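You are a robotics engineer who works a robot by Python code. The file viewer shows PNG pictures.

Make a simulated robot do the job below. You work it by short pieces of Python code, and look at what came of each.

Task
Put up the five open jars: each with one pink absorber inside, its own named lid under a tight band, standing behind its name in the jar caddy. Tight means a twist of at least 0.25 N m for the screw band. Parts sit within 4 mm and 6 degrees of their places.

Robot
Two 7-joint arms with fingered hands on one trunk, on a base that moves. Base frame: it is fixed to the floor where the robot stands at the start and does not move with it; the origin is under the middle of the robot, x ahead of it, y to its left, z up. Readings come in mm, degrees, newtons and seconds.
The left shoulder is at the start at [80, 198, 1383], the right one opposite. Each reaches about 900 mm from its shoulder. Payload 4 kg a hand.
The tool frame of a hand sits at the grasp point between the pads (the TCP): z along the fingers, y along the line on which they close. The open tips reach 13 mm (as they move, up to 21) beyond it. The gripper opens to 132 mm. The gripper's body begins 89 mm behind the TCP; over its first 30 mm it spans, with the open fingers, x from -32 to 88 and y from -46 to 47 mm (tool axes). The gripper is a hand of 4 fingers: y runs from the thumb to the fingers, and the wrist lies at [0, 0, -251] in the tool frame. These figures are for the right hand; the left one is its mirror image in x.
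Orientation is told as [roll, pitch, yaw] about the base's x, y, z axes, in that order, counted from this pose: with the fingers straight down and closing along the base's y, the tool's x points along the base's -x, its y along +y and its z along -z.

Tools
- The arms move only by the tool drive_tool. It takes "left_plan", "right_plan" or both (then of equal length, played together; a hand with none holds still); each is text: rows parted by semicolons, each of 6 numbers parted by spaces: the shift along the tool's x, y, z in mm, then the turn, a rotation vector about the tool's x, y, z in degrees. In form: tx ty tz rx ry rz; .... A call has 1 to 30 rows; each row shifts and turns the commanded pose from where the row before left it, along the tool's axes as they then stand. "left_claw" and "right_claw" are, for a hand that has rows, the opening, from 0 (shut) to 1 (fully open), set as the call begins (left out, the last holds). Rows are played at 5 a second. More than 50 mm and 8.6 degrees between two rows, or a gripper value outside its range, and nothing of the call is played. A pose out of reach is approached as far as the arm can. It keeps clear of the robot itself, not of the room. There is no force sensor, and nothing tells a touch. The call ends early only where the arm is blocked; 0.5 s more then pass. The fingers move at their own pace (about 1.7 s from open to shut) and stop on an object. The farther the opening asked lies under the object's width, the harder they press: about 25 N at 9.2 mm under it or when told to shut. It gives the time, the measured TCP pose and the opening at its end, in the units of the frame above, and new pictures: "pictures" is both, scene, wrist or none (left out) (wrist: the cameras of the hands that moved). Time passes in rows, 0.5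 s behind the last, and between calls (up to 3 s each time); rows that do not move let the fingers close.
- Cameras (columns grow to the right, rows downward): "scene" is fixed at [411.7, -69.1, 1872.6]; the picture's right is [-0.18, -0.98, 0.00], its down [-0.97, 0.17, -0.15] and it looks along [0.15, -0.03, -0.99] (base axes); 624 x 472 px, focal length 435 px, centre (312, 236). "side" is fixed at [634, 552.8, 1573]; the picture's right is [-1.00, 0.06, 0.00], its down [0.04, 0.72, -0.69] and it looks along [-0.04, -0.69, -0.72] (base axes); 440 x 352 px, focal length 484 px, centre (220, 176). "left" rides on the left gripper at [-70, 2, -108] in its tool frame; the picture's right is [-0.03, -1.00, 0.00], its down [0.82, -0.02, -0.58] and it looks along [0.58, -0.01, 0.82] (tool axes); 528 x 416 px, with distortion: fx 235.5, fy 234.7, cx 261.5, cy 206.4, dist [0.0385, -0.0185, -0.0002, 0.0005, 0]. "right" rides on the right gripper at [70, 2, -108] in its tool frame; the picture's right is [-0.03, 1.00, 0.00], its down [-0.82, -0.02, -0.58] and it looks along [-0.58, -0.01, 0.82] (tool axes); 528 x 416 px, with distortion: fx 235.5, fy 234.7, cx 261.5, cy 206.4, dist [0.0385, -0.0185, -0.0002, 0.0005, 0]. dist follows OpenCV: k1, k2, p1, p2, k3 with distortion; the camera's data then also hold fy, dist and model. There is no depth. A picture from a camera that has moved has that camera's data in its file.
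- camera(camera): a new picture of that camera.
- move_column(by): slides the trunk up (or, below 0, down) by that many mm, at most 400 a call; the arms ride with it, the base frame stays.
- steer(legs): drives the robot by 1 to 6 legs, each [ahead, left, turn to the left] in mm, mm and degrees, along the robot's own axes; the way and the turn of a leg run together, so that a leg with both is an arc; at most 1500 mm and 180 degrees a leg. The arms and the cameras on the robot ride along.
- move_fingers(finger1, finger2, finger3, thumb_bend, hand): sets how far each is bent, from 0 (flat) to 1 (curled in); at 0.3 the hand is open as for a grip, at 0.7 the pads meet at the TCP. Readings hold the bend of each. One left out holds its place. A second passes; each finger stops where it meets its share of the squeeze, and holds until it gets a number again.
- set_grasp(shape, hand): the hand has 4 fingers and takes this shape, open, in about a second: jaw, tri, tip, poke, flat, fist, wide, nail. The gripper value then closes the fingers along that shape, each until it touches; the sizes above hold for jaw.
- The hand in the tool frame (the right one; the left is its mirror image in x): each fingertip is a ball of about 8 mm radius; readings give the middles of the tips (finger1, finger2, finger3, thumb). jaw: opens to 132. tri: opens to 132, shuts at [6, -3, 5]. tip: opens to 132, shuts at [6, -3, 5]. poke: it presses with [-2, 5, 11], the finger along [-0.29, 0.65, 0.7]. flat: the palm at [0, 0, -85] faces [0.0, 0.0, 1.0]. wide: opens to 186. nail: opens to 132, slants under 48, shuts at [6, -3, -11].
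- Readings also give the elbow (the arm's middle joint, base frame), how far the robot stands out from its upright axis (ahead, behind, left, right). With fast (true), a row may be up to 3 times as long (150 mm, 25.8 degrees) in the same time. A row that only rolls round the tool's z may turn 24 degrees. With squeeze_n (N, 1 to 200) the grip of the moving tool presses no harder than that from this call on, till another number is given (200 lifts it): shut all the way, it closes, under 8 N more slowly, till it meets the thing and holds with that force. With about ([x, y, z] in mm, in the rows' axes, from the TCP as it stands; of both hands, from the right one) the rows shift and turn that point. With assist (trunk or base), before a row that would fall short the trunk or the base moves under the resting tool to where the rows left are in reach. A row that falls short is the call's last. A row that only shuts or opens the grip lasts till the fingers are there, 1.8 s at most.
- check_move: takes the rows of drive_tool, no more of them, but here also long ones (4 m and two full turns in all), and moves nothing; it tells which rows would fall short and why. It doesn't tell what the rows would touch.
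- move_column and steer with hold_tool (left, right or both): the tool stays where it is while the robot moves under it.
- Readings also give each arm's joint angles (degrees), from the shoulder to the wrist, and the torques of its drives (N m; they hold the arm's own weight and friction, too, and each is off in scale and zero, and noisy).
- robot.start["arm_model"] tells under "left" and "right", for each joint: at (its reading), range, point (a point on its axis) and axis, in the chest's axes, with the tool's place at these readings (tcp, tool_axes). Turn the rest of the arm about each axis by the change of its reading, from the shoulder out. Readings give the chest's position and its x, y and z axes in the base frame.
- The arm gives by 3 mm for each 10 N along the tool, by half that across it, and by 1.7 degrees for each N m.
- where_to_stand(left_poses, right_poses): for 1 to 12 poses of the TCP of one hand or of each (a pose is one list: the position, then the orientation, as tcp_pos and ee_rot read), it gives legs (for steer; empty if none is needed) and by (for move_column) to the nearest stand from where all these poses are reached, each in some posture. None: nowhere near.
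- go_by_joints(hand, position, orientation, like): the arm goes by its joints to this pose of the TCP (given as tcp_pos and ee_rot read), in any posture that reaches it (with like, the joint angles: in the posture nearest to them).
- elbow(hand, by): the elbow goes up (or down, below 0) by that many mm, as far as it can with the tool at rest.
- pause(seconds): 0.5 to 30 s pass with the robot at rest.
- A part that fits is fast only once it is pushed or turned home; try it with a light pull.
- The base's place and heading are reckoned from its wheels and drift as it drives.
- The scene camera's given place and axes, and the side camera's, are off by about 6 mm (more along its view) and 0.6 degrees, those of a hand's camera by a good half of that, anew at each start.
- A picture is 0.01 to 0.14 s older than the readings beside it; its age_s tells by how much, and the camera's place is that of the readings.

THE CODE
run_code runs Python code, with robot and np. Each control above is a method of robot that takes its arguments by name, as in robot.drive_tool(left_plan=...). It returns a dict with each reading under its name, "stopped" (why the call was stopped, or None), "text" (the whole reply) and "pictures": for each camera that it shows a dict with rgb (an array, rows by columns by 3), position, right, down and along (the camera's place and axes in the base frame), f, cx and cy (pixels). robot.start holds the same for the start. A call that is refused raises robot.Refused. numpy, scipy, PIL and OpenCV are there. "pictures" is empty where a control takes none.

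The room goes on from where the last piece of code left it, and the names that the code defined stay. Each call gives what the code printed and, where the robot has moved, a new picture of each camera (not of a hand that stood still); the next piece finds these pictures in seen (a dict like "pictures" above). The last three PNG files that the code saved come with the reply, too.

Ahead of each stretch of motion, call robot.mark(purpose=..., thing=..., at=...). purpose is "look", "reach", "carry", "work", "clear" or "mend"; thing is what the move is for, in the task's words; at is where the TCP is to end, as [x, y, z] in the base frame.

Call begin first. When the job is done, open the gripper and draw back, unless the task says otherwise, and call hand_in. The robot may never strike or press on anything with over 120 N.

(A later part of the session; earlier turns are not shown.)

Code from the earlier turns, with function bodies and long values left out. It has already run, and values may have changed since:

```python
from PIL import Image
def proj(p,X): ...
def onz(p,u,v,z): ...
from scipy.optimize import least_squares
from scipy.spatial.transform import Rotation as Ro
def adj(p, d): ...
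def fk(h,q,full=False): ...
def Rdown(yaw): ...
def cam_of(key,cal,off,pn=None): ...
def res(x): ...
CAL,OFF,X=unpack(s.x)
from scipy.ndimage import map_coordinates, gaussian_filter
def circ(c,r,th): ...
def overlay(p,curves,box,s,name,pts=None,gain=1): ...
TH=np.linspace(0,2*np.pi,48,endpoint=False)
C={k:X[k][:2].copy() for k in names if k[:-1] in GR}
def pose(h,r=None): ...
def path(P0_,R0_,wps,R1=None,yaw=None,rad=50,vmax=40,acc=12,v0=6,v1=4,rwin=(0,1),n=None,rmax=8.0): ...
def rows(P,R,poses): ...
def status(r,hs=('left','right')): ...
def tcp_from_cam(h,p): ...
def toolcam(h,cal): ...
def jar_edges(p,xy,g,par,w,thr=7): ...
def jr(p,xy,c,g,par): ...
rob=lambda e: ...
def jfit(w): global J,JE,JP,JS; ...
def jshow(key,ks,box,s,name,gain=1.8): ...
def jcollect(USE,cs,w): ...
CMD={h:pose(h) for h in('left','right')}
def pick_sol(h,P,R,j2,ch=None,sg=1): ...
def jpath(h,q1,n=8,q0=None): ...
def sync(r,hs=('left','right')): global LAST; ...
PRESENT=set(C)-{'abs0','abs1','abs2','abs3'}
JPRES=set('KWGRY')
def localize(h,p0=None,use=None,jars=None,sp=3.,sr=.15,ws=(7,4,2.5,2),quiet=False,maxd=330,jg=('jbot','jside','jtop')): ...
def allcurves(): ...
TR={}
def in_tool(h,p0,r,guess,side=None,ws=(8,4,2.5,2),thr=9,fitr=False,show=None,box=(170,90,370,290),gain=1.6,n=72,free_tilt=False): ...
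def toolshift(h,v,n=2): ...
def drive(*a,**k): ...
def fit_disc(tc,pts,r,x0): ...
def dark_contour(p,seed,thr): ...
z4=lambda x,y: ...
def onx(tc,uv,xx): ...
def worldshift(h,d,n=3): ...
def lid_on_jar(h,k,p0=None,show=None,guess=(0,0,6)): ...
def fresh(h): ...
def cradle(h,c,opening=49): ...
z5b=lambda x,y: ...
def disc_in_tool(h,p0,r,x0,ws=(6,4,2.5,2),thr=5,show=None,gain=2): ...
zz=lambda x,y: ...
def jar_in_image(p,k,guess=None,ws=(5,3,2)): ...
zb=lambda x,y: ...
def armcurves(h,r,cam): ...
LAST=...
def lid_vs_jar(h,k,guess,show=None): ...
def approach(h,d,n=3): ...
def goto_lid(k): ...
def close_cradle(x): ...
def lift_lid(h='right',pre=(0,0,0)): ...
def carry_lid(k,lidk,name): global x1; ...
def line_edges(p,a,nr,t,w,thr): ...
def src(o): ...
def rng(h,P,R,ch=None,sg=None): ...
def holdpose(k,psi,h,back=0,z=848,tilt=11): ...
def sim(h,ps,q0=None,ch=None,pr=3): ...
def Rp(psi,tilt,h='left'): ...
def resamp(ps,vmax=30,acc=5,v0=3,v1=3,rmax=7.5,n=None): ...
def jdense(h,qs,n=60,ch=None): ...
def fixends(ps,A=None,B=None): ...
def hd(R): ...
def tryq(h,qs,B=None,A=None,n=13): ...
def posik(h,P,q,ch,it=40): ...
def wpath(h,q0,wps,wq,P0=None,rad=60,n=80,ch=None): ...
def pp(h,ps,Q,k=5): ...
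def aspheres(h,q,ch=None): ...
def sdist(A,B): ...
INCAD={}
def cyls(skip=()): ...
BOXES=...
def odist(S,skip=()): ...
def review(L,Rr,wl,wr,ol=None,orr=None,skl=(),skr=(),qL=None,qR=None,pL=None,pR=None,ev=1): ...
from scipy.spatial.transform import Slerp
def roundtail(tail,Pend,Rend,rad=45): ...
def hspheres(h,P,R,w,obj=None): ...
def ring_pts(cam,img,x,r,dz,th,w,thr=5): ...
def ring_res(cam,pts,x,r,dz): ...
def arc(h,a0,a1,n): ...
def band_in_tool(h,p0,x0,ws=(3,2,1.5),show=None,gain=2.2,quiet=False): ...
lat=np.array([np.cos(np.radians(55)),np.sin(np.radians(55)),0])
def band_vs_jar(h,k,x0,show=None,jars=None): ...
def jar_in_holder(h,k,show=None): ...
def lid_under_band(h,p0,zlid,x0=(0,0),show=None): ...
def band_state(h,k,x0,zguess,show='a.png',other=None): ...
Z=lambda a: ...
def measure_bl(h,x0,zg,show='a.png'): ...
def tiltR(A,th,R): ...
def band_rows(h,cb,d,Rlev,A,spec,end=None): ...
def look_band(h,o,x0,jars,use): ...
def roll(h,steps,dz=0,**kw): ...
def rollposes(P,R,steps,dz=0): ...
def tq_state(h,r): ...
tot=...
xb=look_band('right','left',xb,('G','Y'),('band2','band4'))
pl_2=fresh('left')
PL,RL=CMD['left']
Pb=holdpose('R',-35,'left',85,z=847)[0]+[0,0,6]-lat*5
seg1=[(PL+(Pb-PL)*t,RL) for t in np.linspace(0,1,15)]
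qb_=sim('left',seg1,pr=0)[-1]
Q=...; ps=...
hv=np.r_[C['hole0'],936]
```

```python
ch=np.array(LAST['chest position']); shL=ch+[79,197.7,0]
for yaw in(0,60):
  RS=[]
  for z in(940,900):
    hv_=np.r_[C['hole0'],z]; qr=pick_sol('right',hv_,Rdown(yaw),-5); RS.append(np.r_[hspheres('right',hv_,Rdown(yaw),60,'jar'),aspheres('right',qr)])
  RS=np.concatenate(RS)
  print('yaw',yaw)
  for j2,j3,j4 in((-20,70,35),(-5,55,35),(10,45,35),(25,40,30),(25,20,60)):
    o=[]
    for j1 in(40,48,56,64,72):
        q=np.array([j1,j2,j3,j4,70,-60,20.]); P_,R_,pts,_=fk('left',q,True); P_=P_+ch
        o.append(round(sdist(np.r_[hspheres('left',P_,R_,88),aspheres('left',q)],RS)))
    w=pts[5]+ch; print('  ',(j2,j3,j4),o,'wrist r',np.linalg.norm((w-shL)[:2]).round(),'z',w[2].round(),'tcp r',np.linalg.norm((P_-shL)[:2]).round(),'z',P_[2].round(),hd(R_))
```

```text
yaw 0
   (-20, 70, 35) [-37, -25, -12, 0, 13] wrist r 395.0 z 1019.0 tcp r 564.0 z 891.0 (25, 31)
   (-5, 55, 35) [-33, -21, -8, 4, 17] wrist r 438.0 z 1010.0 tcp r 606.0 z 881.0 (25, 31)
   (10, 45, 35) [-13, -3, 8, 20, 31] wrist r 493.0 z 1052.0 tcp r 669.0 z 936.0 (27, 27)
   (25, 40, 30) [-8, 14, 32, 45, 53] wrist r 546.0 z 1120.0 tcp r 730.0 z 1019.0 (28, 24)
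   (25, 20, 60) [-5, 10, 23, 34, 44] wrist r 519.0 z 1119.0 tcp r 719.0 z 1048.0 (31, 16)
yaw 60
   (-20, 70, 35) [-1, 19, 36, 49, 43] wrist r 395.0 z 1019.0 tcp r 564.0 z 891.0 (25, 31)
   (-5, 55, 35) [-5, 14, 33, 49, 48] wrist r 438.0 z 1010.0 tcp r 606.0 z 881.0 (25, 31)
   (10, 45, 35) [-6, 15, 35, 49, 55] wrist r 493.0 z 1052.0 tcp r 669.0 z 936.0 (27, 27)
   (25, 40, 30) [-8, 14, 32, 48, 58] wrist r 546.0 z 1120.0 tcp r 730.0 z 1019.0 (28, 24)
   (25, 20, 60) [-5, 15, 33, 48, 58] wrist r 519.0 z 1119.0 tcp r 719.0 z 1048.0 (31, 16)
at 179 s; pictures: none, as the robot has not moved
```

```python
ps,Q=wpath('left',qb_,[[785,-140,968],[890,40,980],[860,270,975],[715,470,958]],[[125,-22,-28],[90,-28,5],[74,-42,22],[66,-55,28]],P0=Pb,rad=[60,110,110])
pp('left',ps,Q,8)
def roundjoin(a,b,rad=35):
    """join two dense pose lists, rounding the corner"""
    Pa=np.array([p for p,_ in a]); Pb_=np.array([p for p,_ in b]); c=Pa[-1]
    i=max(0,int(np.argmax(np.linalg.norm(Pa-c,axis=1)<rad))); j=int(np.argmax(np.linalg.norm(Pb_-c,axis=1)>rad))
    sl=Slerp([0,1],Ro.from_matrix([a[i][1],b[j][1]]))
    return list(a[:i])+[((1-t)**2*Pa[i]+2*t*(1-t)*c+t*t*Pb_[j],sl(t).as_matrix()) for t in np.linspace(0,1,16)]+list(b[j+1:])
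dL=roundjoin(seg1,fixends(ps,A=(Pb,RL))); plC=[CMD['left']]*1+resamp(dL,vmax=44,acc=6,v0=3,v1=6); print(len(plC))
hv=np.r_[C['hole0'],937]; PR,RR=CMD['right']
prC=path(PR,RR,[np.r_[PR[:2],950],[730,-215,950],[600,-20,950],np.r_[C['hole0']+[25,-10],950],hv],yaw=64,R1=Rdown(60),rwin=(.15,.9),vmax=32,acc=4,rad=[30,80,60,25],v0=3,v1=2); print(len(prC))
prC=[CMD['right']]*9+prC
review(plC,prC,88,60,orr='jar',skr=('table',),ev=2)
```

```text
0 [ 760. -220.  870.] (-35, 11) cam [ 0.16 -0.11  0.98] [-23. -33.  70.  31. 136. -19. -40.] elb [ 309.   25. 1066.] wr [558. -79. 918.]
8 [ 776. -170.  931.] (-31, 6) cam [ 0.07 -0.06  1.  ] [-16. -41.  75.  40. 130. -21. -33.] elb [ 289.   36. 1075.] wr [561. -42. 955.]
16 [ 805. -106.  969.] (-25, 3) cam [ 0.03 -0.06  1.  ] [ -7. -42.  78.  43. 120. -23. -23.] elb [ 289.   38. 1080.] wr [578.   1. 982.]
24 [845. -36. 975.] (-20, 5) cam [ 0.06 -0.1   0.99] [  2. -36.  77.  40. 104. -25.  -8.] elb [ 314.   41. 1081.] wr [610.  49. 998.]
32 [872.  40. 978.] (-14, 8) cam [ 0.12 -0.14  0.98] [ 10. -30.  76.  37.  91. -28.   4.] elb [ 336.   50. 1085.] wr [ 631.  101. 1015.]
40 [878. 120. 978.] (-9, 11) cam [ 0.17 -0.15  0.97] [ 18. -26.  76.  36.  83. -32.  12.] elb [ 349.   64. 1088.] wr [ 635.  158. 1026.]
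48 [867. 200. 976.] (-4, 14) cam [ 0.23 -0.16  0.96] [ 27. -23.  75.  35.  78. -37.  18.] elb [ 354.   79. 1091.] wr [ 624.  216. 1038.]
56 [842. 277. 973.] (2, 17) cam [ 0.3  -0.17  0.94] [ 35. -21.  75.  34.  74. -43.  22.] elb [ 355.   95. 1094.] wr [ 603.  270. 1048.]
64 [804. 347. 968.] (7, 21) cam [ 0.37 -0.17  0.91] [ 43. -20.  75.  34.  70. -47.  25.] elb [ 349.  108. 1096.] wr [ 570.  317. 1057.]
72 [756. 413. 963.] (13, 24) cam [ 0.44 -0.15  0.89] [ 51. -19.  75.  34.  67. -51.  27.] elb [ 342.  122. 1098.] wr [ 533.  360. 1064.]
79 [715. 470. 958.] (18, 26) cam [ 0.49 -0.12  0.86] [ 58. -15.  73.  32.  66. -55.  28.] elb [ 339.  141. 1101.] wr [ 501.  400. 1070.]
27
25
0 L [831, -266, 846] [-25, -4, 45, 26, 145, -18, -49] ('band2', 10) | R [832, -269, 896] [-9, 38, 14, 51, 133, 130, 56] ('Y', 10) | LR 7
2 L [817, -257, 851] [-25, -11, 51, 27, 143, -18, -47] ('G', 13) | R [832, -269, 896] [-9, 38, 14, 51, 133, 130, 56] ('Y', 10) | LR 9
4 L [783, -235, 863] [-24, -24, 63, 30, 139, -18, -43] ('G', 16) | R [832, -269, 896] [-9, 38, 14, 51, 133, 130, 56] ('Y', 10) | LR 19
6 L [769, -192, 904] [-19, -38, 75, 34, 135, -20, -38] ('G', 8) | R [832, -269, 896] [-9, 38, 14, 51, 133, 130, 56] ('Y', 10) | LR 39
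8 L [791, -133, 959] [-11, -45, 83, 36, 131, -24, -34] ('G', 35) | R [832, -269, 896] [-9, 38, 14, 51, 133, 130, 56] ('Y', 10) | LR 37
10 L [833, -58, 973] [-1, -41, 89, 27, 122, -27, -26] ('G', 43) | R [832, -269, 909] [-9, 38, 16, 52, 131, 133, 54] ('Y', 16) | LR 83
12 L [868, 22, 977] [8, -33, 93, 15, 112, -28, -18] ('W', 45) | R [829, -267, 937] [-9, 37, 20, 52, 126, 140, 49] ('Y', 33) | LR 152
14 L [879, 109, 978] [17, -28, 95, 7, 105, -30, -12] ('K', 45) | R [796, -250, 950] [-12, 27, 30, 57, 117, 151, 43] ('tray', 47) | LR 218
16 L [868, 196, 976] [26, -24, 95, 5, 95, -34, -3] ('K', 53) | R [748, -219, 950] [-16, 14, 43, 60, 110, 159, 32] ('tray', 44) | LR 243
18 L [841, 279, 973] [35, -21, 95, 3, 87, -38, 3] ('easelL', 39) | R [705, -175, 950] [-23, 6, 51, 61, 107, 162, 26] ('band2', 29) | LR 229
20 L [799, 355, 968] [44, -21, 95, 4, 80, -42, 8] ('easelL', -9) | R [670, -125, 950] [-30, 3, 54, 61, 107, 163, 23] ('band2', 31) | LR 208
22 L [757, 412, 963] [51, -19, 95, 4, 76, -45, 11] ('easelL', -1) | R [636, -74, 950] [-38, 3, 54, 60, 107, 162, 22] ('tray', 44) | LR 183
24 L [729, 451, 960] [56, -16, 94, 3, 74, -47, 12] ('easelL', 11) | R [597, -26, 950] [-46, 4, 53, 60, 108, 161, 21] ('tray', 44) | LR 156
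26 L [715, 470, 958] [58, -14, 92, 2, 73, -48, 13] ('easelL', 24) | R [550, 12, 950] [-53, 3, 54, 60, 108, 161, 19] ('caddy', 28) | LR 125
28 L [715, 470, 958] [58, -14, 92, 2, 73, -48, 13] ('easelL', 24) | R [510, 38, 950] [-59, 3, 55, 59, 109, 161, 18] ('caddy', 16) | LR 90
30 L [715, 470, 958] [58, -14, 92, 2, 73, -48, 13] ('easelL', 24) | R [481, 55, 945] [-63, 4, 52, 61, 109, 161, 22] ('caddy', 11) | LR 58
32 L [715, 470, 958] [58, -14, 92, 2, 73, -48, 13] ('easelL', 24) | R [466, 62, 939] [-66, 4, 50, 63, 109, 160, 25] ('caddy', 5) | LR 42
33 L [715, 470, 958] [58, -14, 92, 2, 73, -48, 13] ('easelL', 24) | R [462, 63, 937] [-66, 5, 49, 63, 110, 160, 25] ('caddy', 3) | LR 38
at 179 s; pictures: none, as the robot has not moved
```

```python
sc_=cam_of('sc0',CAL,OFF); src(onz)
for uv,z in(((97,197),805),((30,88),1050),((30,88),1000),((0,215),805)): print(uv,z,np.round(onz(sc_,uv,z)))
Image.fromarray(np.clip(seen['scene']['rgb']*1.4,0,255).astype(np.uint8)).crop((0,60,200,400)).resize((600,1020),Image.BICUBIC).save('a.png')
```

```text
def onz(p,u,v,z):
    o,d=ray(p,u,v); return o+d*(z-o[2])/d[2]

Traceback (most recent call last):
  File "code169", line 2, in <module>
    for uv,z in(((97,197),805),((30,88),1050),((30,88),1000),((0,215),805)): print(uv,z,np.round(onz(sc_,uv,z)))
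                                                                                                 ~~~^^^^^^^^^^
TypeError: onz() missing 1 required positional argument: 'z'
at 179 s; pictures: none, as the robot has not moved
```

```python
for uv,z in(((97,197),805),((30,88),1050),((30,88),1000),((0,215),805)): print(uv,z,np.round(onz(sc_,*uv,z)))
Image.fromarray(np.clip(seen['scene']['rgb']*1.4,0,255).astype(np.uint8)).crop((0,60,200,400)).resize((600,1020),Image.BICUBIC).save('a.png')
```

```text
(97, 197) 805 [769. 396. 805.]
(30, 88) 1050 [ 934.  396. 1050.]
(30, 88) 1000 [ 966.  425. 1000.]
(0, 215) 805 [766. 636. 805.]
at 179 s; pictures: a.png
```

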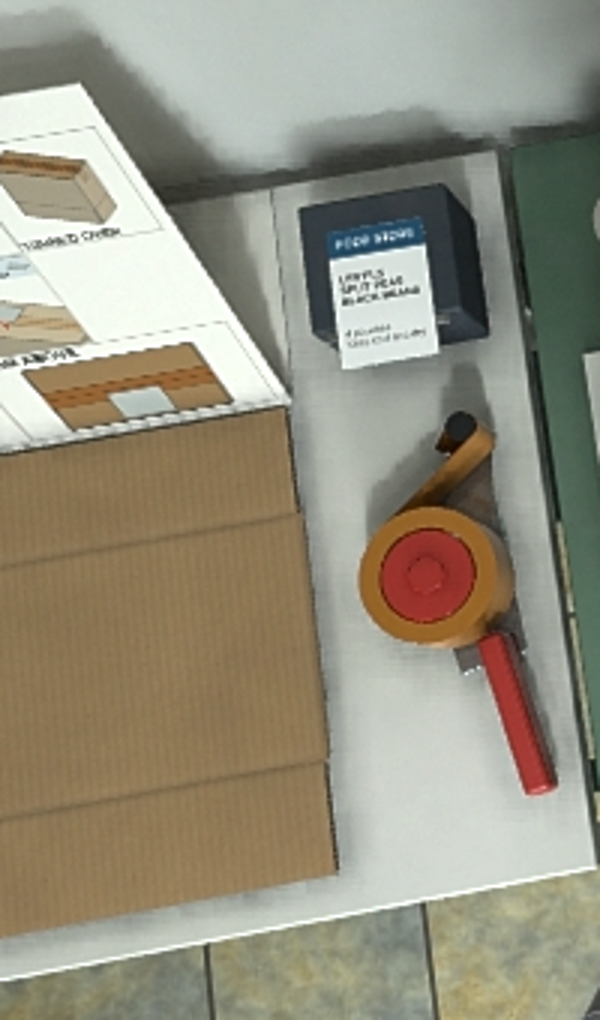

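```python
BOXES.pop('easelL'); BOXES.pop('easelR')
for i,z in enumerate(range(805,1051,35)):
    x_=765+(z-805)*165/245; BOXES[f'eL{i}']=([x_,392,z],[1000,900,z+35]); BOXES[f'eR{i}']=([x_-5,-900,z],[1000,-550,z+35])
Pb=holdpose('R',-35,'left',100,z=847)[0]+[0,0,8]-lat*6
seg1=[(PL+(Pb-PL)*t,RL) for t in np.linspace(0,1,15)]; qb_=sim('left',seg1,pr=0)[-1]
ps,Q=wpath('left',qb_,[[775,-150,972],[890,40,980],[855,270,975],[712,470,960]],[[125,-22,-28],[90,-28,5],[74,-42,22],[66,-55,28]],P0=Pb,rad=[60,110,110])
dL=roundjoin(seg1,fixends(ps,A=(Pb,RL))); plC=[CMD['left']]*1+resamp(dL,vmax=44,acc=6,v0=3,v1=6); print(len(plC))
hv=np.r_[C['hole0'],937]
prC=path(PR,RR,[np.r_[PR[:2],946],[730,-215,946],[600,-20,946],np.r_[C['hole0']+[25,-10],946],hv],yaw=64,R1=Rdown(60),rwin=(.15,.9),vmax=32,acc=4,rad=[30,80,60,25],v0=3,v1=2); print(len(prC))
prC=[CMD['right']]*8+prC
review(plC,prC,88,60,orr='jar',skr=('table',),ev=2)
def chk2(L,Rr):
    n=max(len(L),len(Rr)); L=(list(L)+[L[-1]]*n)[:n]; Rr=(list(Rr)+[Rr[-1]]*n)[:n]; k=int(np.ceil(n/29)); idx=sorted(set(list(range(k-1,n,k))+[n-1]))
    t=robot.check_move(left_plan=rows(*CMD['left'],[L[i] for i in idx]),right_plan=rows(*CMD['right'],[Rr[i] for i in idx]))['text']
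    print(n,k,[l for l in t.split('\n') if 'fingertips' not in l]); return 'every row' in t and 'short' not in t
chk2(plC,prC)
```

```text
28
24
0 L [831, -266, 846] [-25, -4, 45, 26, 145, -18, -49] ('band2', 10) | R [832, -269, 896] [-9, 38, 14, 51, 133, 130, 56] ('Y', 10) | LR 7
2 L [817, -257, 851] [-25, -11, 51, 26, 143, -18, -47] ('G', 13) | R [832, -269, 896] [-9, 38, 14, 51, 133, 130, 56] ('Y', 10) | LR 9
4 L [785, -237, 862] [-24, -24, 63, 29, 138, -18, -43] ('G', 16) | R [832, -269, 896] [-9, 38, 14, 51, 133, 130, 56] ('Y', 10) | LR 17
6 L [754, -200, 895] [-21, -40, 74, 36, 136, -20, -40] ('G', 24) | R [832, -269, 896] [-9, 38, 14, 51, 133, 130, 56] ('Y', 10) | LR 39
8 L [776, -151, 956] [-13, -47, 84, 37, 131, -23, -34] ('G', 31) | R [832, -269, 901] [-9, 38, 14, 52, 132, 131, 55] ('Y', 12) | LR 47
10 L [817, -80, 975] [-4, -44, 90, 30, 124, -26, -27] ('G', 46) | R [832, -269, 923] [-9, 37, 18, 52, 129, 136, 52] ('Y', 22) | LR 62
12 L [857, -4, 978] [5, -37, 93, 18, 114, -28, -20] ('W', 46) | R [810, -257, 946] [-10, 31, 26, 55, 121, 147, 45] ('tray', 47) | LR 117
14 L [876, 79, 978] [14, -30, 95, 10, 106, -29, -13] ('K', 47) | R [763, -231, 946] [-14, 18, 38, 60, 113, 156, 36] ('tray', 40) | LR 175
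16 L [871, 164, 977] [23, -27, 95, 8, 97, -33, -4] ('K', 44) | R [716, -188, 946] [-21, 8, 48, 61, 109, 161, 28] ('band2', 28) | LR 230
18 L [850, 246, 975] [32, -24, 95, 6, 88, -37, 3] ('printer', 48) | R [678, -137, 946] [-28, 4, 52, 62, 108, 162, 25] ('band2', 25) | LR 223
20 L [814, 324, 971] [41, -22, 95, 6, 82, -41, 8] ('eL3', 25) | R [643, -84, 946] [-36, 3, 53, 62, 108, 162, 23] ('tray', 40) | LR 197
22 L [770, 389, 966] [49, -22, 95, 7, 77, -44, 12] ('printer', 36) | R [605, -33, 946] [-44, 4, 52, 61, 109, 161, 22] ('tray', 40) | LR 167
24 L [737, 435, 963] [54, -19, 94, 5, 74, -47, 14] ('printer', 59) | R [557, 8, 946] [-52, 4, 53, 61, 109, 161, 20] ('caddy', 29) | LR 132
26 L [717, 463, 961] [57, -16, 93, 4, 73, -48, 14] ('eL1', 79) | R [514, 36, 946] [-59, 3, 53, 60, 109, 160, 19] ('caddy', 12) | LR 93
28 L [712, 470, 960] [58, -15, 93, 4, 72, -48, 14] ('eL1', 82) | R [483, 54, 943] [-63, 4, 51, 62, 109, 161, 22] ('caddy', 9) | LR 61
30 L [712, 470, 960] [58, -15, 93, 4, 72, -48, 14] ('eL1', 82) | R [466, 62, 938] [-66, 5, 49, 63, 109, 160, 25] ('caddy', 4) | LR 42
31 L [712, 470, 960] [58, -15, 93, 4, 72, -48, 14] ('eL1', 82) | R [462, 63, 937] [-66, 5, 49, 63, 109, 160, 25] ('caddy', 3) | LR 39
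32 2 ['every row is in reach']
at 179 s; pictures: scene, side
```

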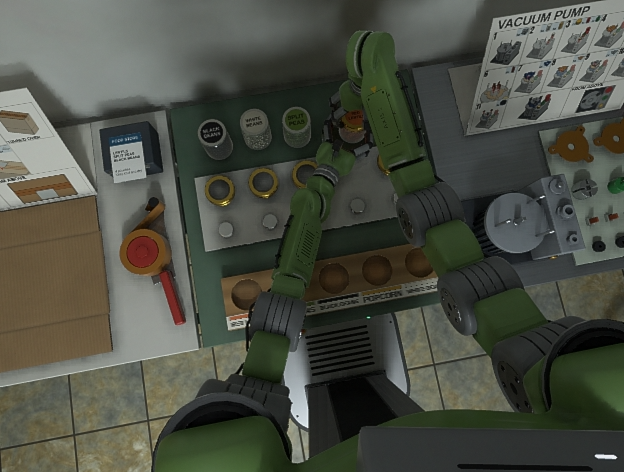

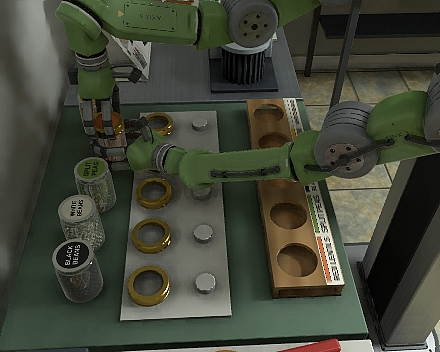

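```python
ps,Q=wpath('left',qb_,[[778,-150,972],[905,25,980],[852,270,975],[712,470,960]],[[125,-22,-28],[90,-28,5],[74,-42,22],[66,-55,28]],P0=Pb,rad=[60,110,110])
dL=roundjoin(seg1,fixends(ps,A=(Pb,RL))); plC=[CMD['left']]*1+resamp(dL,vmax=44,acc=6,v0=3,v1=6,n=28)
prC=[CMD['right']]*7+path(PR,RR,[np.r_[PR[:2],947],[730,-215,947],[600,-20,947],np.r_[C['hole0']+[25,-10],947],hv],yaw=64,R1=Rdown(60),rwin=(.15,.9),vmax=32,acc=4,rad=[30,80,60,25],v0=3,v1=2,n=23)
review(plC,prC,88,60,orr='jar',skr=('table',),ev=3)
if chk2(plC,prC):
    robot.mark(purpose="carry",thing="red lentils jar",at=np.r_[C['hole0'],900].tolist())
    r=drive(plC,prC,lc=88)
```

```text
0 L [831, -266, 846] [-25, -4, 45, 26, 145, -18, -49] ('band2', 10) | R [832, -269, 896] [-9, 38, 14, 51, 133, 130, 56] ('Y', 10) | LR 7
3 L [805, -249, 855] [-24, -16, 56, 27, 141, -18, -45] ('G', 12) | R [832, -269, 896] [-9, 38, 14, 51, 133, 130, 56] ('Y', 10) | LR 14
6 L [755, -204, 890] [-21, -39, 72, 36, 137, -19, -41] ('G', 24) | R [832, -269, 896] [-9, 38, 14, 51, 133, 130, 56] ('Y', 10) | LR 38
9 L [795, -127, 969] [-10, -46, 86, 35, 129, -24, -32] ('G', 45) | R [832, -268, 925] [-9, 37, 18, 52, 129, 137, 51] ('Y', 24) | LR 36
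12 L [864, -25, 977] [3, -34, 91, 17, 115, -27, -20] ('W', 47) | R [782, -242, 947] [-13, 23, 33, 58, 115, 153, 40] ('tray', 42) | LR 86
15 L [887, 96, 978] [16, -25, 95, 5, 105, -30, -12] ('K', 45) | R [708, -179, 947] [-22, 7, 49, 61, 108, 162, 27] ('band2', 27) | LR 179
18 L [860, 217, 976] [29, -24, 95, 6, 91, -35, 1] ('printer', 62) | R [651, -97, 947] [-35, 3, 53, 61, 107, 162, 23] ('band2', 41) | LR 194
21 L [808, 330, 970] [42, -23, 95, 7, 81, -41, 9] ('eL3', 28) | R [590, -19, 947] [-47, 4, 52, 61, 109, 161, 21] ('tray', 42) | LR 149
24 L [749, 417, 964] [52, -21, 95, 7, 75, -46, 14] ('printer', 45) | R [518, 33, 947] [-58, 3, 54, 60, 109, 161, 18] ('caddy', 13) | LR 90
27 L [717, 463, 961] [57, -16, 93, 5, 73, -48, 15] ('eL1', 79) | R [474, 58, 941] [-64, 4, 50, 62, 109, 161, 23] ('caddy', 7) | LR 49
29 L [712, 470, 960] [58, -15, 92, 4, 72, -49, 15] ('eL1', 82) | R [462, 63, 937] [-66, 5, 49, 64, 109, 160, 25] ('caddy', 3) | LR 39
30 2 ['every row is in reach']
t 187.4 stopped None chest [193.2, -155.4, 1320.3]
  left [712.9, 470.4, 959.7] [27.9, -59.5, -13.5] err [0.9, 0.4, -0.3] [-0.2, 0.01, -0.19] w 87.7 
    q [58.3, -16.2, 82.8, 20.3, 68.7, -52.4, 22.6] tq [-0.06, 11.91, 11.59, 7.51, 0.71, 0.32, -0.24] 
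    tips [[-17.8, 51.6, 4.5], [17.8, 52.5, 5.2], [17.3, -52.9, 4.9], [-18.0, -52.4, 4.8]]
  right [461.4, 64.8, 934.8] [-0.2, 0.3, 60.0] err [-1.0, 1.8, -2.2] [-0.36, -0.02, 0.0] w 58.4 
    q [-66.0, 6.7, 44.4, 66.8, 105.5, 163.9, 21.6] tq [0.04, 10.07, 11.53, 9.08, -0.04, -0.02, 0.06] 
    tips [[18.7, 38.0, 5.0], [-18.3, 36.0, 5.0], [-17.1, -37.4, 5.0], [18.4, -37.3, 5.0]]
at 187 s; pictures: scene, right, left, side
```

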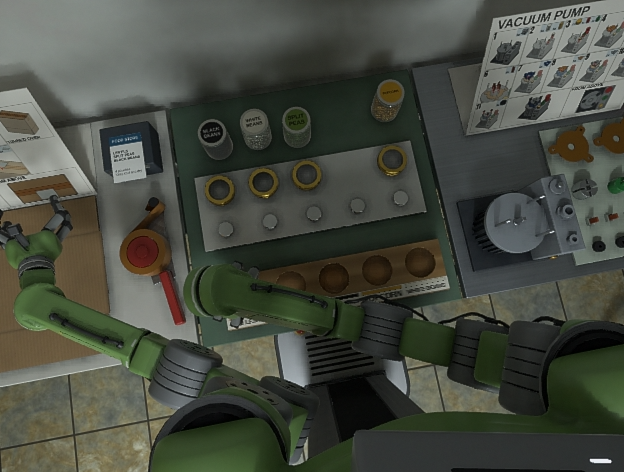

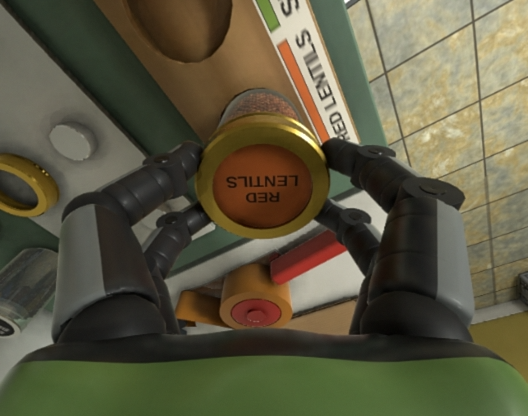

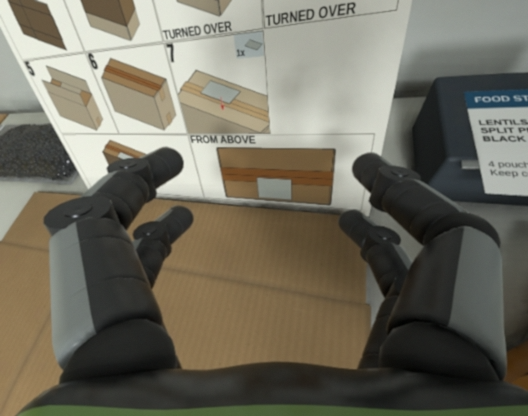

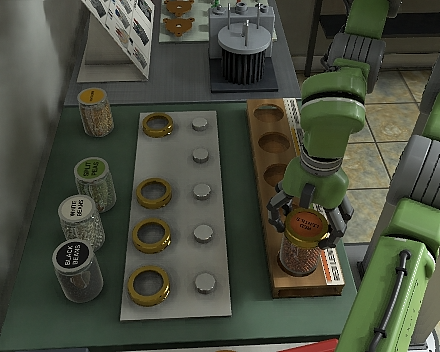

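```python
def jar_hang(h,x0,use,jars,show='a.png'):
    p0=fresh(h); xb=band_in_tool(h,p0,x0); T,p,e=localize(h,p0,use=use,jars=jars,jg=('jbot','jside'),maxd=420); Rm=tcp_from_cam(h,p0)[1]
    Rm=np.c_[p['right'],p['down'],p['along']]@np.c_[[adj(p0,CAL[h])[a] for a in('right','down','along')]]@Rm
    tc=toolcam(h,CAL); tc['rgb']=p0['rgb']; img=p0['rgb'].astype(float)
    ax=Ro.from_rotvec(np.radians([xb[3],xb[4],0])).apply([0,0,1.]); x=np.r_[xb[:3]+ax*97.0,xb[3:]]
    for w in(4,2.5,1.5):
        E=ring_pts(tc,img,x,35.2,0,arc(h,-62,62,30),w,4)
        s=least_squares(lambda y:ring_res(tc,E,np.r_[y,x[2:]],35.2,0),x[:2],loss='soft_l1',f_scale=.2); x[:2]=s.x
    foot=T+Rm@x[:3]; top=T+Rm@xb[:3]
    print(' foot in tool',x[:3].round(1),'by band tilt',(xb[:3]+ax*97).round(1),'res',np.abs(s.fun).mean().round(2),len(E),'\n foot',foot.round(1),'bottom z',(foot[2]-2).round(1),'top',top.round(1))
    if show:
        overlay(p,[circ(np.r_[C[k],836.07],36.56,TH) for k in C if k.startswith('hole')]+[circ(foot,35.2,TH)],(100,0,400,240),4,show,np.r_[E,e],1.8)
    return xb,foot,top,T
xb,foot,top,T=jar_hang('right',[1,0,-4.4,0,0],('hole1','hole2','band0','band1'),('K',))
print('foot-hole',(foot[:2]-C['hole0']).round(1))
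sd_=cam_of('sd0',CAL,OFF); sd_['rgb']=fresh('side')['rgb']
overlay(sd_,[circ(np.r_[C[k],836.07],36.56,TH) for k in C if k.startswith('hole')]+[circ(foot,35.2,TH)],(250,190,350,300),9,'b.png',None,1.6)
```

```text
right band [ 1.33  0.17 -3.92  0.02  0.59] res 0.065 [30, 24, 15]
right true tcp [460.3  63.3 935.4] rot [-0.21  0.24 59.71] true-read [-1.79 -1.86  0.99 -0.01 -0.01 -0.02] true-cmd [-2.1  0.3 -1.6] sd [0.73 0.37 0.96]
    [('hole1', '', 12, 12), ('band1', '', 21, 21)]
 foot in tool [ 0.6 -0.  93.1] by band tilt [ 2.3  0.1 93.1] res 0.24 30 
 foot [460.1  62.2 842.4] bottom z 840.4 top [459.5  62.3 939.3]
foot-hole [-2.3 -0.8]
at 187 s; pictures: a.png, b.png
```

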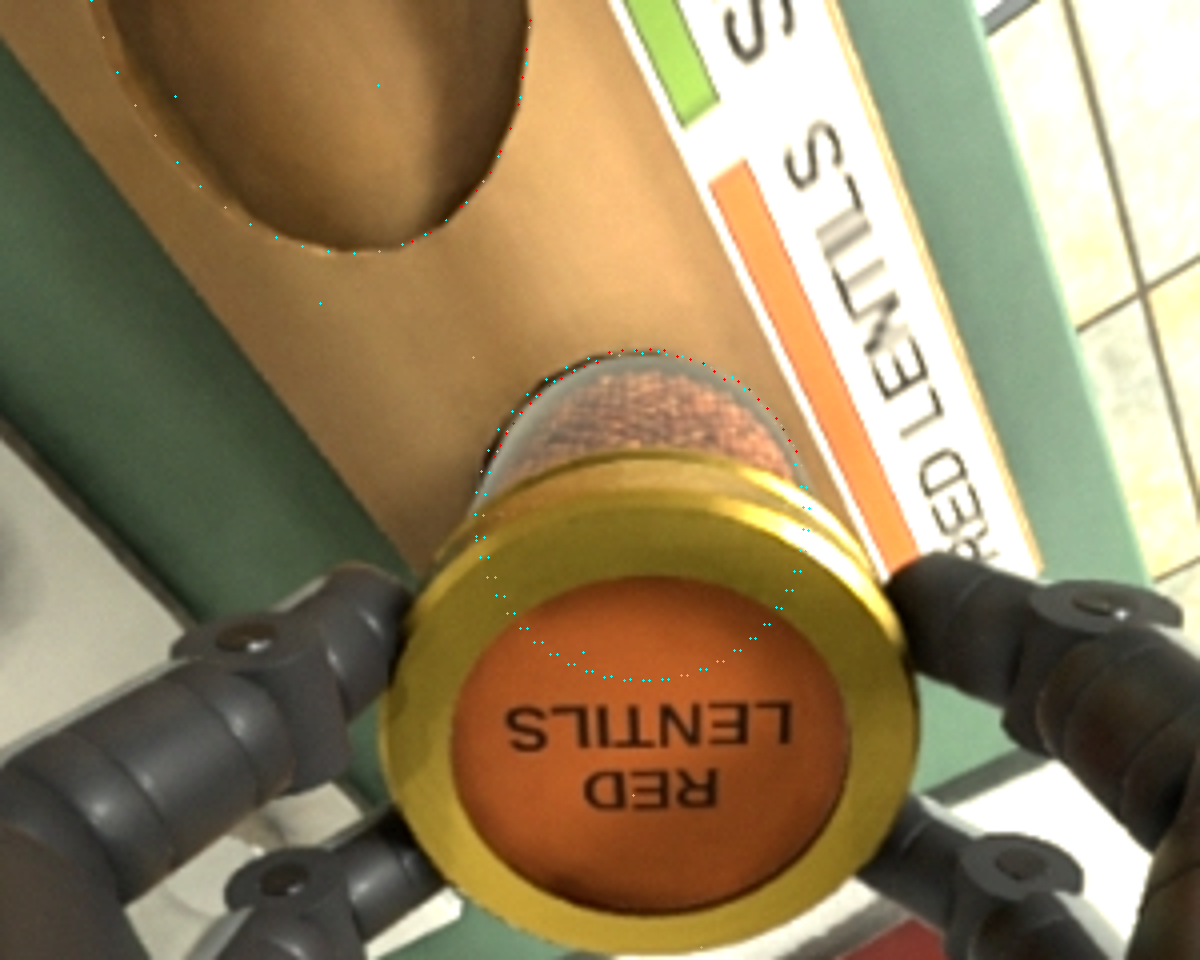

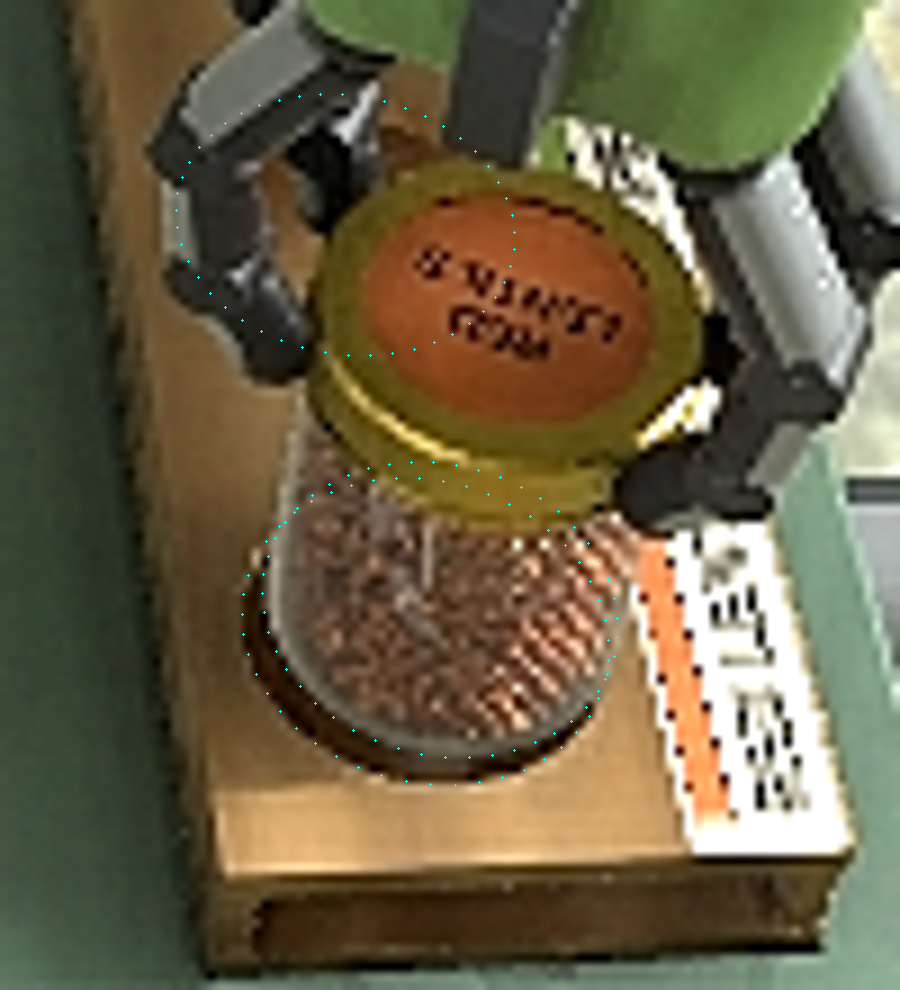

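```python
p0=fresh('right'); tc=toolcam('right',CAL); tc['rgb']=p0['rgb']; img=p0['rgb'].astype(float)
avgimg=np.mean([fresh('right')['rgb'].astype(float) for _ in range(4)],0)
Image.fromarray(np.clip(avgimg*1.9,0,255).astype(np.uint8)).crop((210,78,315,135)).resize((105*12,57*12),Image.BICUBIC).save('b.png')
def grad_score(tc,img,x,r,th,sign):
    Rx=Ro.from_rotvec(np.radians([x[3],x[4],0])); g=img.mean(2)
    v=lambda rr:map_coordinates(g,proj(tc,x[:3]+Rx.apply(np.c_[rr*np.cos(th),rr*np.sin(th),0*th]))[:,::-1].T,order=1)
    return sign*(v(r-.7)-v(r+.7))
# jar: greyer (bluer) than the wood around it
def chroma(img): return (img[...,2]/(img.sum(2)+1)*300)[...,None]
th=arc('right',-65,65,40); best=[]
for dx in np.arange(-1,4.1,.2):
    for dy in np.arange(-2,3.1,.2):
        best.append((grad_score(tc,avgimg[...,2:3],np.array([dx,dy,93.1,0,0]),35.2,th,1).mean(),dx,dy))
print(sorted(best)[-3:])
fx=np.array([sorted(best)[-1][1],sorted(best)[-1][2],93.1,0,0])
T,p,e=localize('right',p0,use=('hole1','hole2','band0','band1'),jars=('K',),jg=('jbot','jside'),maxd=420,quiet=True); Rm=tcp_from_cam('right',p0)[1]
print('foot-hole',((T+Rm@fx[:3])[:2]-C['hole0']).round(1))
tc['rgb']=avgimg
overlay(tc,[fx[:3]+np.c_[35.2*np.cos(TH),35.2*np.sin(TH),0*TH],(circ(np.r_[C['hole0'],836.07],36.56,TH)-T)@Rm],(210,78,315,135),12,'a.png',None,1.9)
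```

```text
[(np.float64(28.59281390855829), np.float64(0.5999999999999996), np.float64(-4.440892098500626e-16)), (np.float64(28.777552738769668), np.float64(0.3999999999999997), np.float64(-4.440892098500626e-16)), (np.float64(28.927750875576727), np.float64(0.3999999999999997), np.float64(-0.2000000000000004))]
foot-hole [-2.  -0.7]
at 187 s; pictures: b.png, a.png
```

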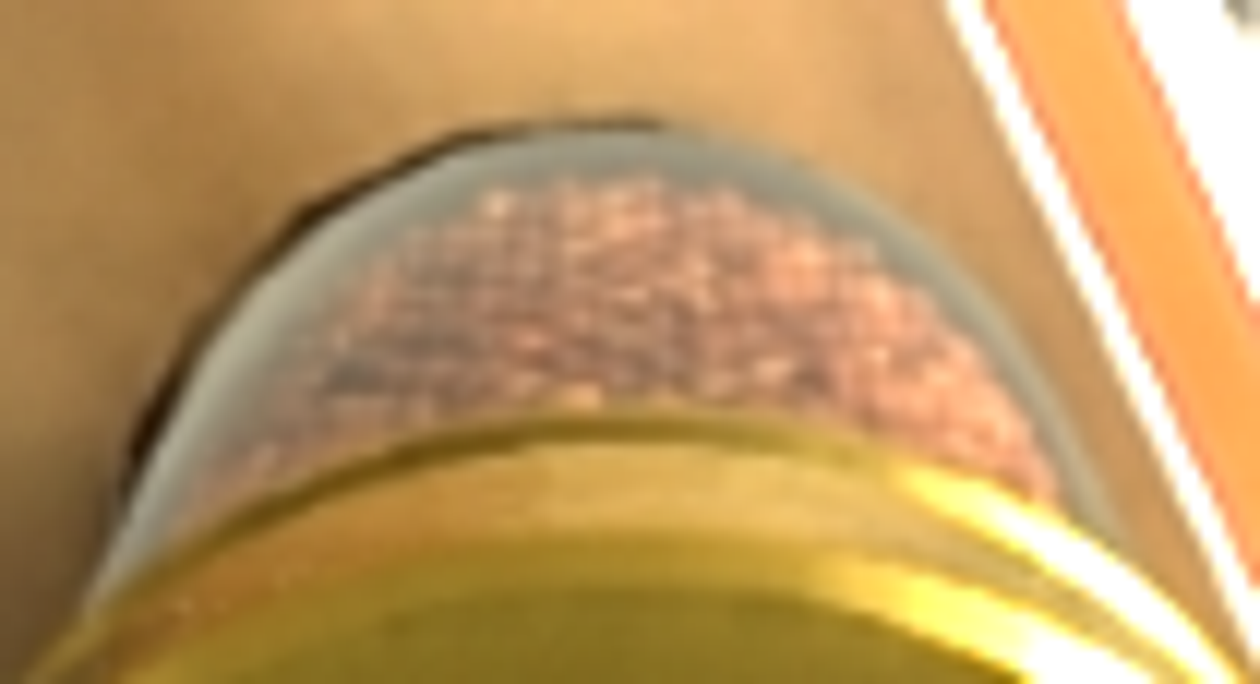

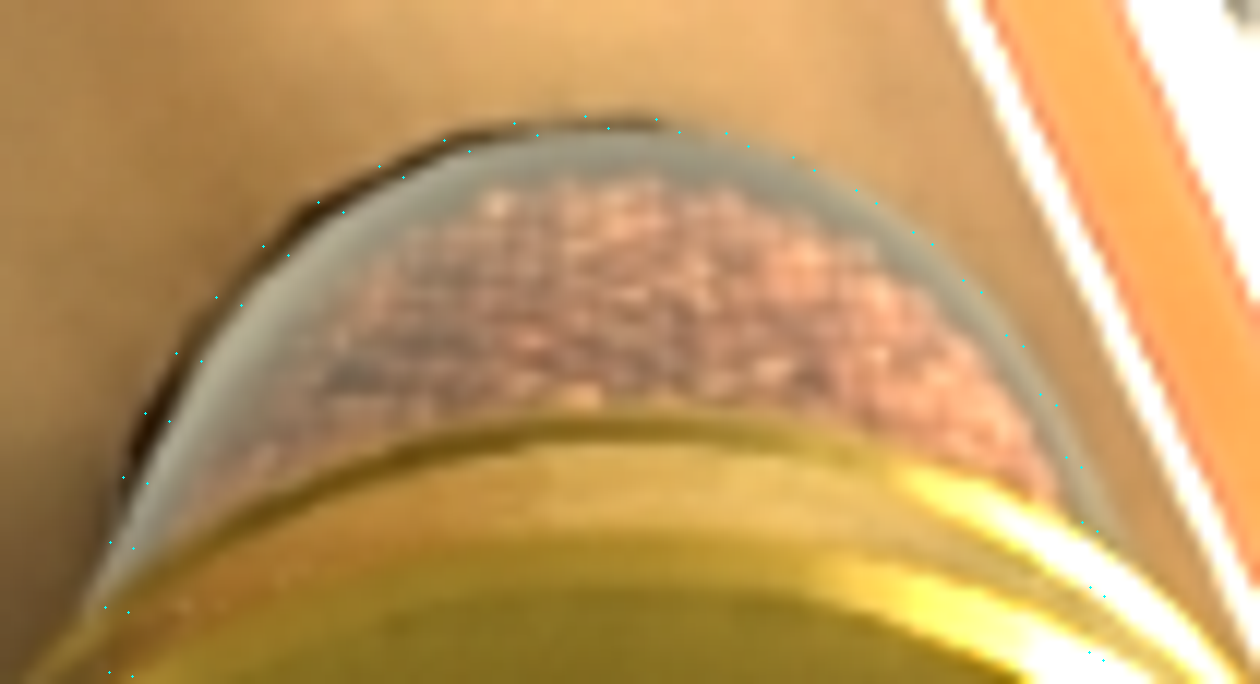

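```python
r=approach('right',[2.1,0.6,-2.5]); status(r,['right'])
```

```text
t 188.5 stopped None chest [194.2, -155.2, 1323.5]
  right [463.5, 64.4, 933.9] [-0.2, 0.2, 60.0] err [-1.0, 0.8, -0.6] [-0.27, -0.07, 0.0] w 58.4 
    q [-65.9, 6.6, 44.3, 66.1, 108.6, 160.6, 24.6] tq [0.02, 10.14, 11.69, 9.21, -0.11, 0.04, 0.04] 
    tips [[18.7, 38.0, 5.0], [-18.3, 36.0, 5.0], [-17.1, -37.4, 5.0], [18.4, -37.3, 5.0]]
at 189 s; pictures: scene, side
```

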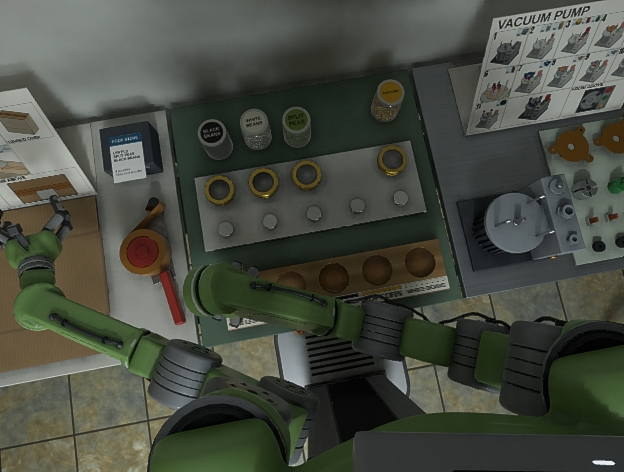

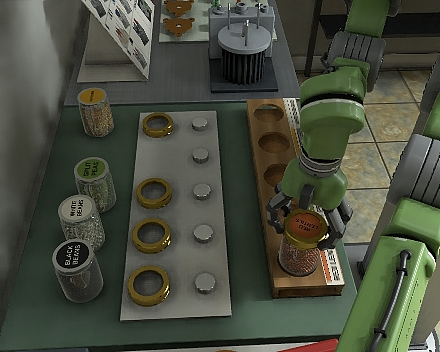

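```python
def foot_vs_hole(h,k,x0,use,jars,show='a.png'):
    p0=fresh(h); xb=band_in_tool(h,p0,x0); avgimg=np.mean([p0['rgb'].astype(float)]+[fresh(h)['rgb'].astype(float) for _ in range(2)],0)
    tc=toolcam(h,CAL); tc['rgb']=avgimg; th=arc(h,-65,65,40); zf=xb[2]+97
    g=xb[:2]+97*np.radians([xb[4],-xb[3]])*.5
    best=max((grad_score(tc,avgimg[...,2:3],np.array([dx,dy,zf,0,0]),35.2,th,1).mean(),dx,dy) for dx in g[0]+np.arange(-3,3.1,.2) for dy in g[1]+np.arange(-3,3.1,.2))
    fx=np.array([best[1],best[2],zf]); q=dict(p0); q['rgb']=avgimg
    T,p,e=localize(h,q,use=use,jars=jars,jg=('jbot','jside'),maxd=420); Rm=tcp_from_cam(h,p0)[1]
    foot=T+Rm@fx; d=foot[:2]-C[k]; TR[h]=T
    print(' foot in tool',fx.round(1),'score',round(best[0]),'foot-hole',d.round(1),'bottom z',(foot[2]-2).round(1),'top-hole',((T+Rm@xb[:3])[:2]-C[k]).round(1))
    u=int(proj(tc,fx[None])[0,0]); v=int(proj(tc,fx[None])[0,1])
    overlay(tc,[fx+np.c_[35.2*np.cos(TH),35.2*np.sin(TH),0*TH],(circ(np.r_[C[k],836.07],36.56,TH)-T)@Rm],(u-52,v-50,u+52,v+10),11,show,None,1.9)
    return xb,d,foot[2]-2
xb,d,zb_=foot_vs_hole('right','hole0',xb,('hole1','hole2','band0','band1'),('K',))
```

```text
right band [ 1.37  0.15 -3.99  0.1   0.68] res 0.08 [30, 25, 15]
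right true tcp [461.4  64.4 934.5] rot [-0.17  0.3  59.78] true-read [-2.11 -0.26 -0.11  0.    0.   -0.08] true-cmd [-3.1  0.8  0. ] sd [0.77 0.38 0.97]
    [('hole1', '', 11, 11), ('band1', '', 20, 20)]
 foot in tool [ 0.5 -0.3 93. ] score 50 foot-hole [-1.   0.2] bottom z 839.5 top-hole [-1.8  0.3]
at 189 s; pictures: a.png
```

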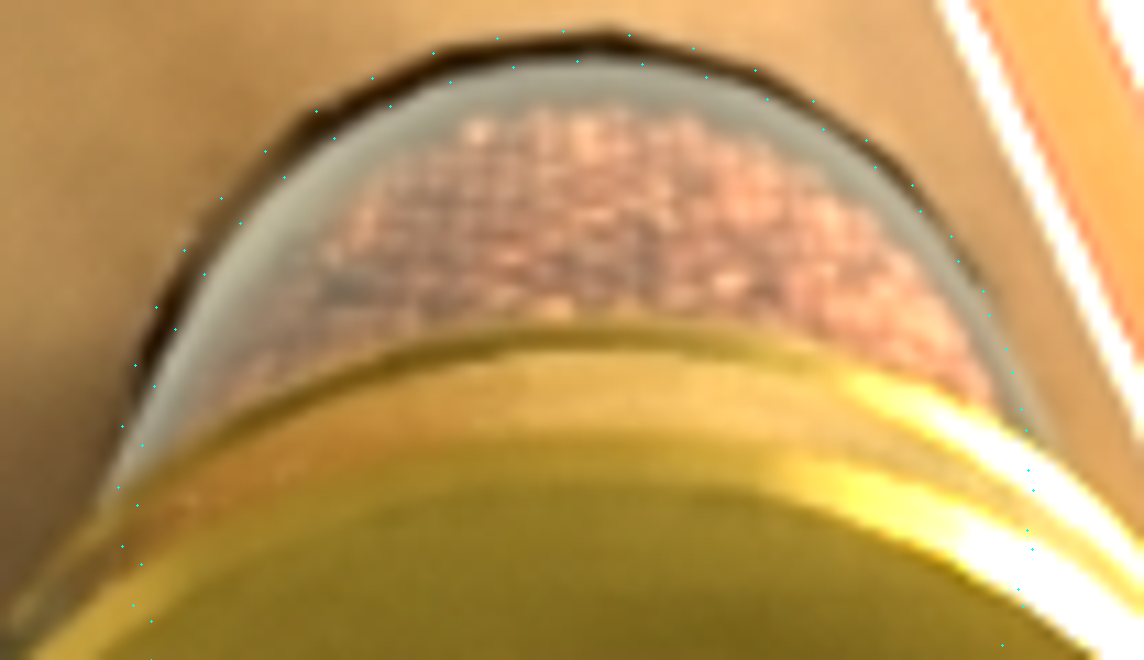

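```python
P,R=CMD['right']; dd=np.array([1.2,-.2,0])
r=drive(None,[(P+dd*a+[0,0,-z],R) for a,z in((.8,.7),(1,2.5),(1,6),(1,10))])
if r['right_tcp_pos'][2]-CMD['right'][0][2]<1.2:
    P,R=CMD['right']; r=drive(None,[(P+[0.2,0,-z],R) for z in(5,11,16,19.5,22)])
```

```text
t 189.8 stopped None chest [194.3, -155.2, 1323.5]
  right [464.0, 64.4, 923.8] [-0.2, 0.2, 59.9] err [-1.7, 1.0, -0.7] [-0.27, -0.07, -0.1] w 58.4 
    q [-65.7, 7.0, 42.0, 67.1, 111.6, 157.4, 27.4] tq [0.06, 9.84, 11.73, 9.39, -0.05, -0.01, 0.03] 
    tips [[18.7, 38.0, 5.0], [-18.3, 36.0, 5.0], [-17.1, -37.4, 5.0], [18.4, -37.3, 5.0]]
t 191.3 stopped None chest [193.3, -154.9, 1326.0]
  right [465.0, 64.6, 903.7] [0.1, 0.0, 60.0] err [-0.9, 1.2, 1.2] [0.05, 0.09, -0.0] w 58.4 
    q [-65.5, 7.7, 37.3, 68.6, 118.4, 149.7, 33.8] tq [0.28, 8.72, 9.38, 6.62, -0.07, -0.05, 0.04] 
    tips [[18.7, 38.0, 5.0], [-18.3, 36.0, 5.0], [-17.1, -37.4, 5.0], [19.4, -37.7, 4.5]]
at 191 s; pictures: scene, right, side
```

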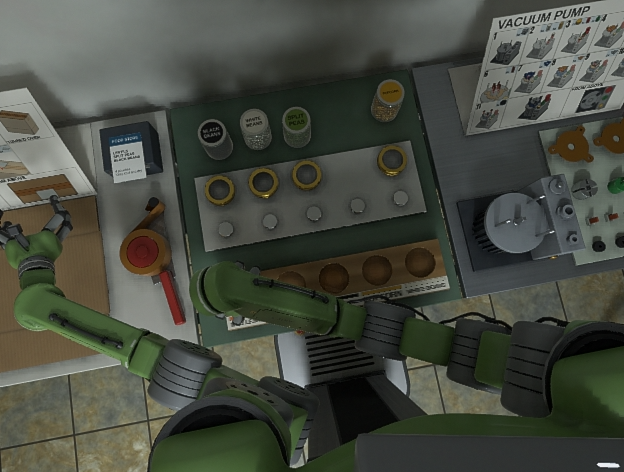

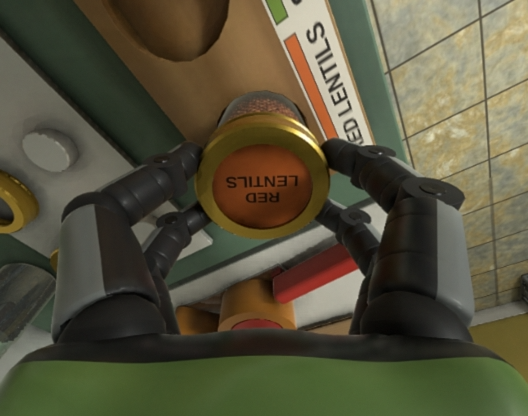

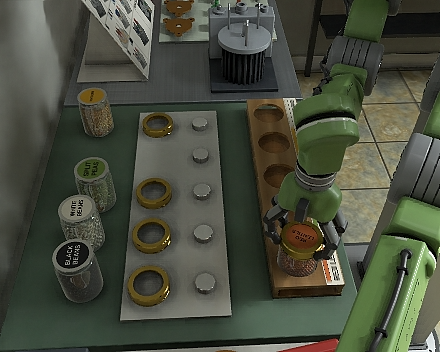

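```python
INCAD['R']=C['hole0'].copy(); PRESENT.discard('hole0')
PR,RR=CMD['right']; tb=np.r_[C['band4']+[1.0,.3],823.2]
prA=[CMD['right']]+path(PR,RR,[PR+[0,0,40],[570,-30,946],np.r_[tb[:2]+[-12,18],900],np.r_[tb[:2],862],tb],yaw=92,R1=Rdown(152),rwin=(.06,.9),vmax=42,acc=6,rad=[20,70,45,22],v0=5,v1=2)
qn=np.array(LAST['left_joint angles'])
ps,Q=wpath('left',qn,[[852,270,975],[900,25,978],[815,-150,962]],[[74,-42,22],[92,-30,3],[112,-28,-15]],P0=CMD['left'][0],rad=[110,110])
ps=fixends(ps,A=CMD['left']); plA=[CMD['left']]*6+resamp(ps,vmax=44,acc=6,v0=3,v1=4); print(len(plA),len(prA),hd(plA[-1][1]))
qL,qR=review(plA,prA,88,82,skr=('table','tray','band4'),ev=2); chk2(plA,prA)
for psi in(-40,-45,-50):
    Ph,Rh=holdpose('Y',psi,'left',z=847); print(psi); rng('left',Ph,Rh,sg=-1)
```

```text
28 21 (-33, 8)
0 L [712, 470, 960] [58, -17, 82, 20, 68, -51, 22] ('eL1', 82) | R [466, 63, 902] [-65, 7, 38, 69, 118, 150, 33] ('cR', 4) | LR 44
2 L [712, 470, 960] [58, -17, 82, 20, 68, -51, 22] ('eL1', 82) | R [466, 63, 924] [-65, 6, 43, 66, 114, 155, 29] ('cR', 9) | LR 45
4 L [712, 470, 960] [58, -17, 82, 20, 68, -51, 22] ('eL1', 82) | R [492, 40, 943] [-61, 1, 53, 62, 111, 159, 15] ('cR', 22) | LR 78
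6 L [715, 465, 960] [57, -17, 83, 21, 68, -51, 22] ('eL1', 80) | R [542, -7, 944] [-52, -4, 60, 59, 113, 156, -4] ('cR', 29) | LR 131
8 L [732, 441, 962] [54, -19, 84, 22, 68, -50, 22] ('printer', 66) | R [591, -74, 939] [-41, -10, 67, 57, 117, 151, -26] ('caddy', 93) | LR 175
10 L [762, 399, 965] [49, -21, 85, 23, 69, -48, 23] ('printer', 38) | R [628, -147, 928] [-30, -16, 72, 56, 122, 146, -48] ('band2', 91) | LR 207
12 L [805, 336, 970] [42, -22, 85, 24, 70, -45, 23] ('eL3', 31) | R [665, -221, 917] [-18, -16, 73, 52, 126, 140, -71] ('band2', 82) | LR 229
14 L [844, 260, 974] [33, -23, 84, 24, 73, -41, 24] ('printer', 46) | R [701, -294, 906] [-8, -12, 73, 45, 131, 133, -92] ('band2', 102) | LR 240
16 L [870, 177, 976] [24, -24, 82, 27, 76, -37, 21] ('K', 47) | R [726, -341, 877] [-1, -6, 66, 40, 136, 125, -105] ('Y', 78) | LR 247
18 L [884, 92, 977] [15, -25, 78, 30, 80, -33, 16] ('K', 45) | R [731, -348, 839] [0, -3, 59, 39, 140, 118, -101] ('Y', 50) | LR 258
20 L [879, 6, 974] [7, -26, 75, 35, 84, -30, 12] ('W', 43) | R [731, -348, 823] [0, -2, 57, 39, 142, 115, -100] ('Y', 37) | LR 250
22 L [855, -67, 970] [-1, -29, 73, 40, 89, -29, 9] ('G', 38) | R [731, -348, 823] [0, -2, 57, 39, 142, 115, -100] ('Y', 37) | LR 182
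24 L [832, -116, 965] [-6, -32, 71, 43, 92, -28, 6] ('G', 38) | R [731, -348, 823] [0, -2, 57, 39, 142, 115, -100] ('Y', 37) | LR 138
26 L [818, -144, 963] [-9, -32, 70, 45, 94, -27, 4] ('G', 37) | R [731, -348, 823] [0, -2, 57, 39, 142, 115, -100] ('Y', 37) | LR 112
27 L [815, -150, 962] [-10, -32, 69, 45, 94, -27, 4] ('G', 37) | R [731, -348, 823] [0, -2, 57, 39, 142, 115, -100] ('Y', 37) | LR 106
28 1 ['every row is in reach']
-40
    -1 [[-31, 35, 6, 18, 162, -25, -62], [-31, 36, 1, 24, 159, -23, -60], [-31, 49, -25, 37, 159, -23, -60]]
-45
    -1 [[-28, 41, -2, 19, 148, -30, -49], [-28, 49, -6, 8, 157, -37, -55], [-28, 56, -23, 20, 155, -35, -54]]
-50
    -1 none
at 191 s; pictures: scene, side
```

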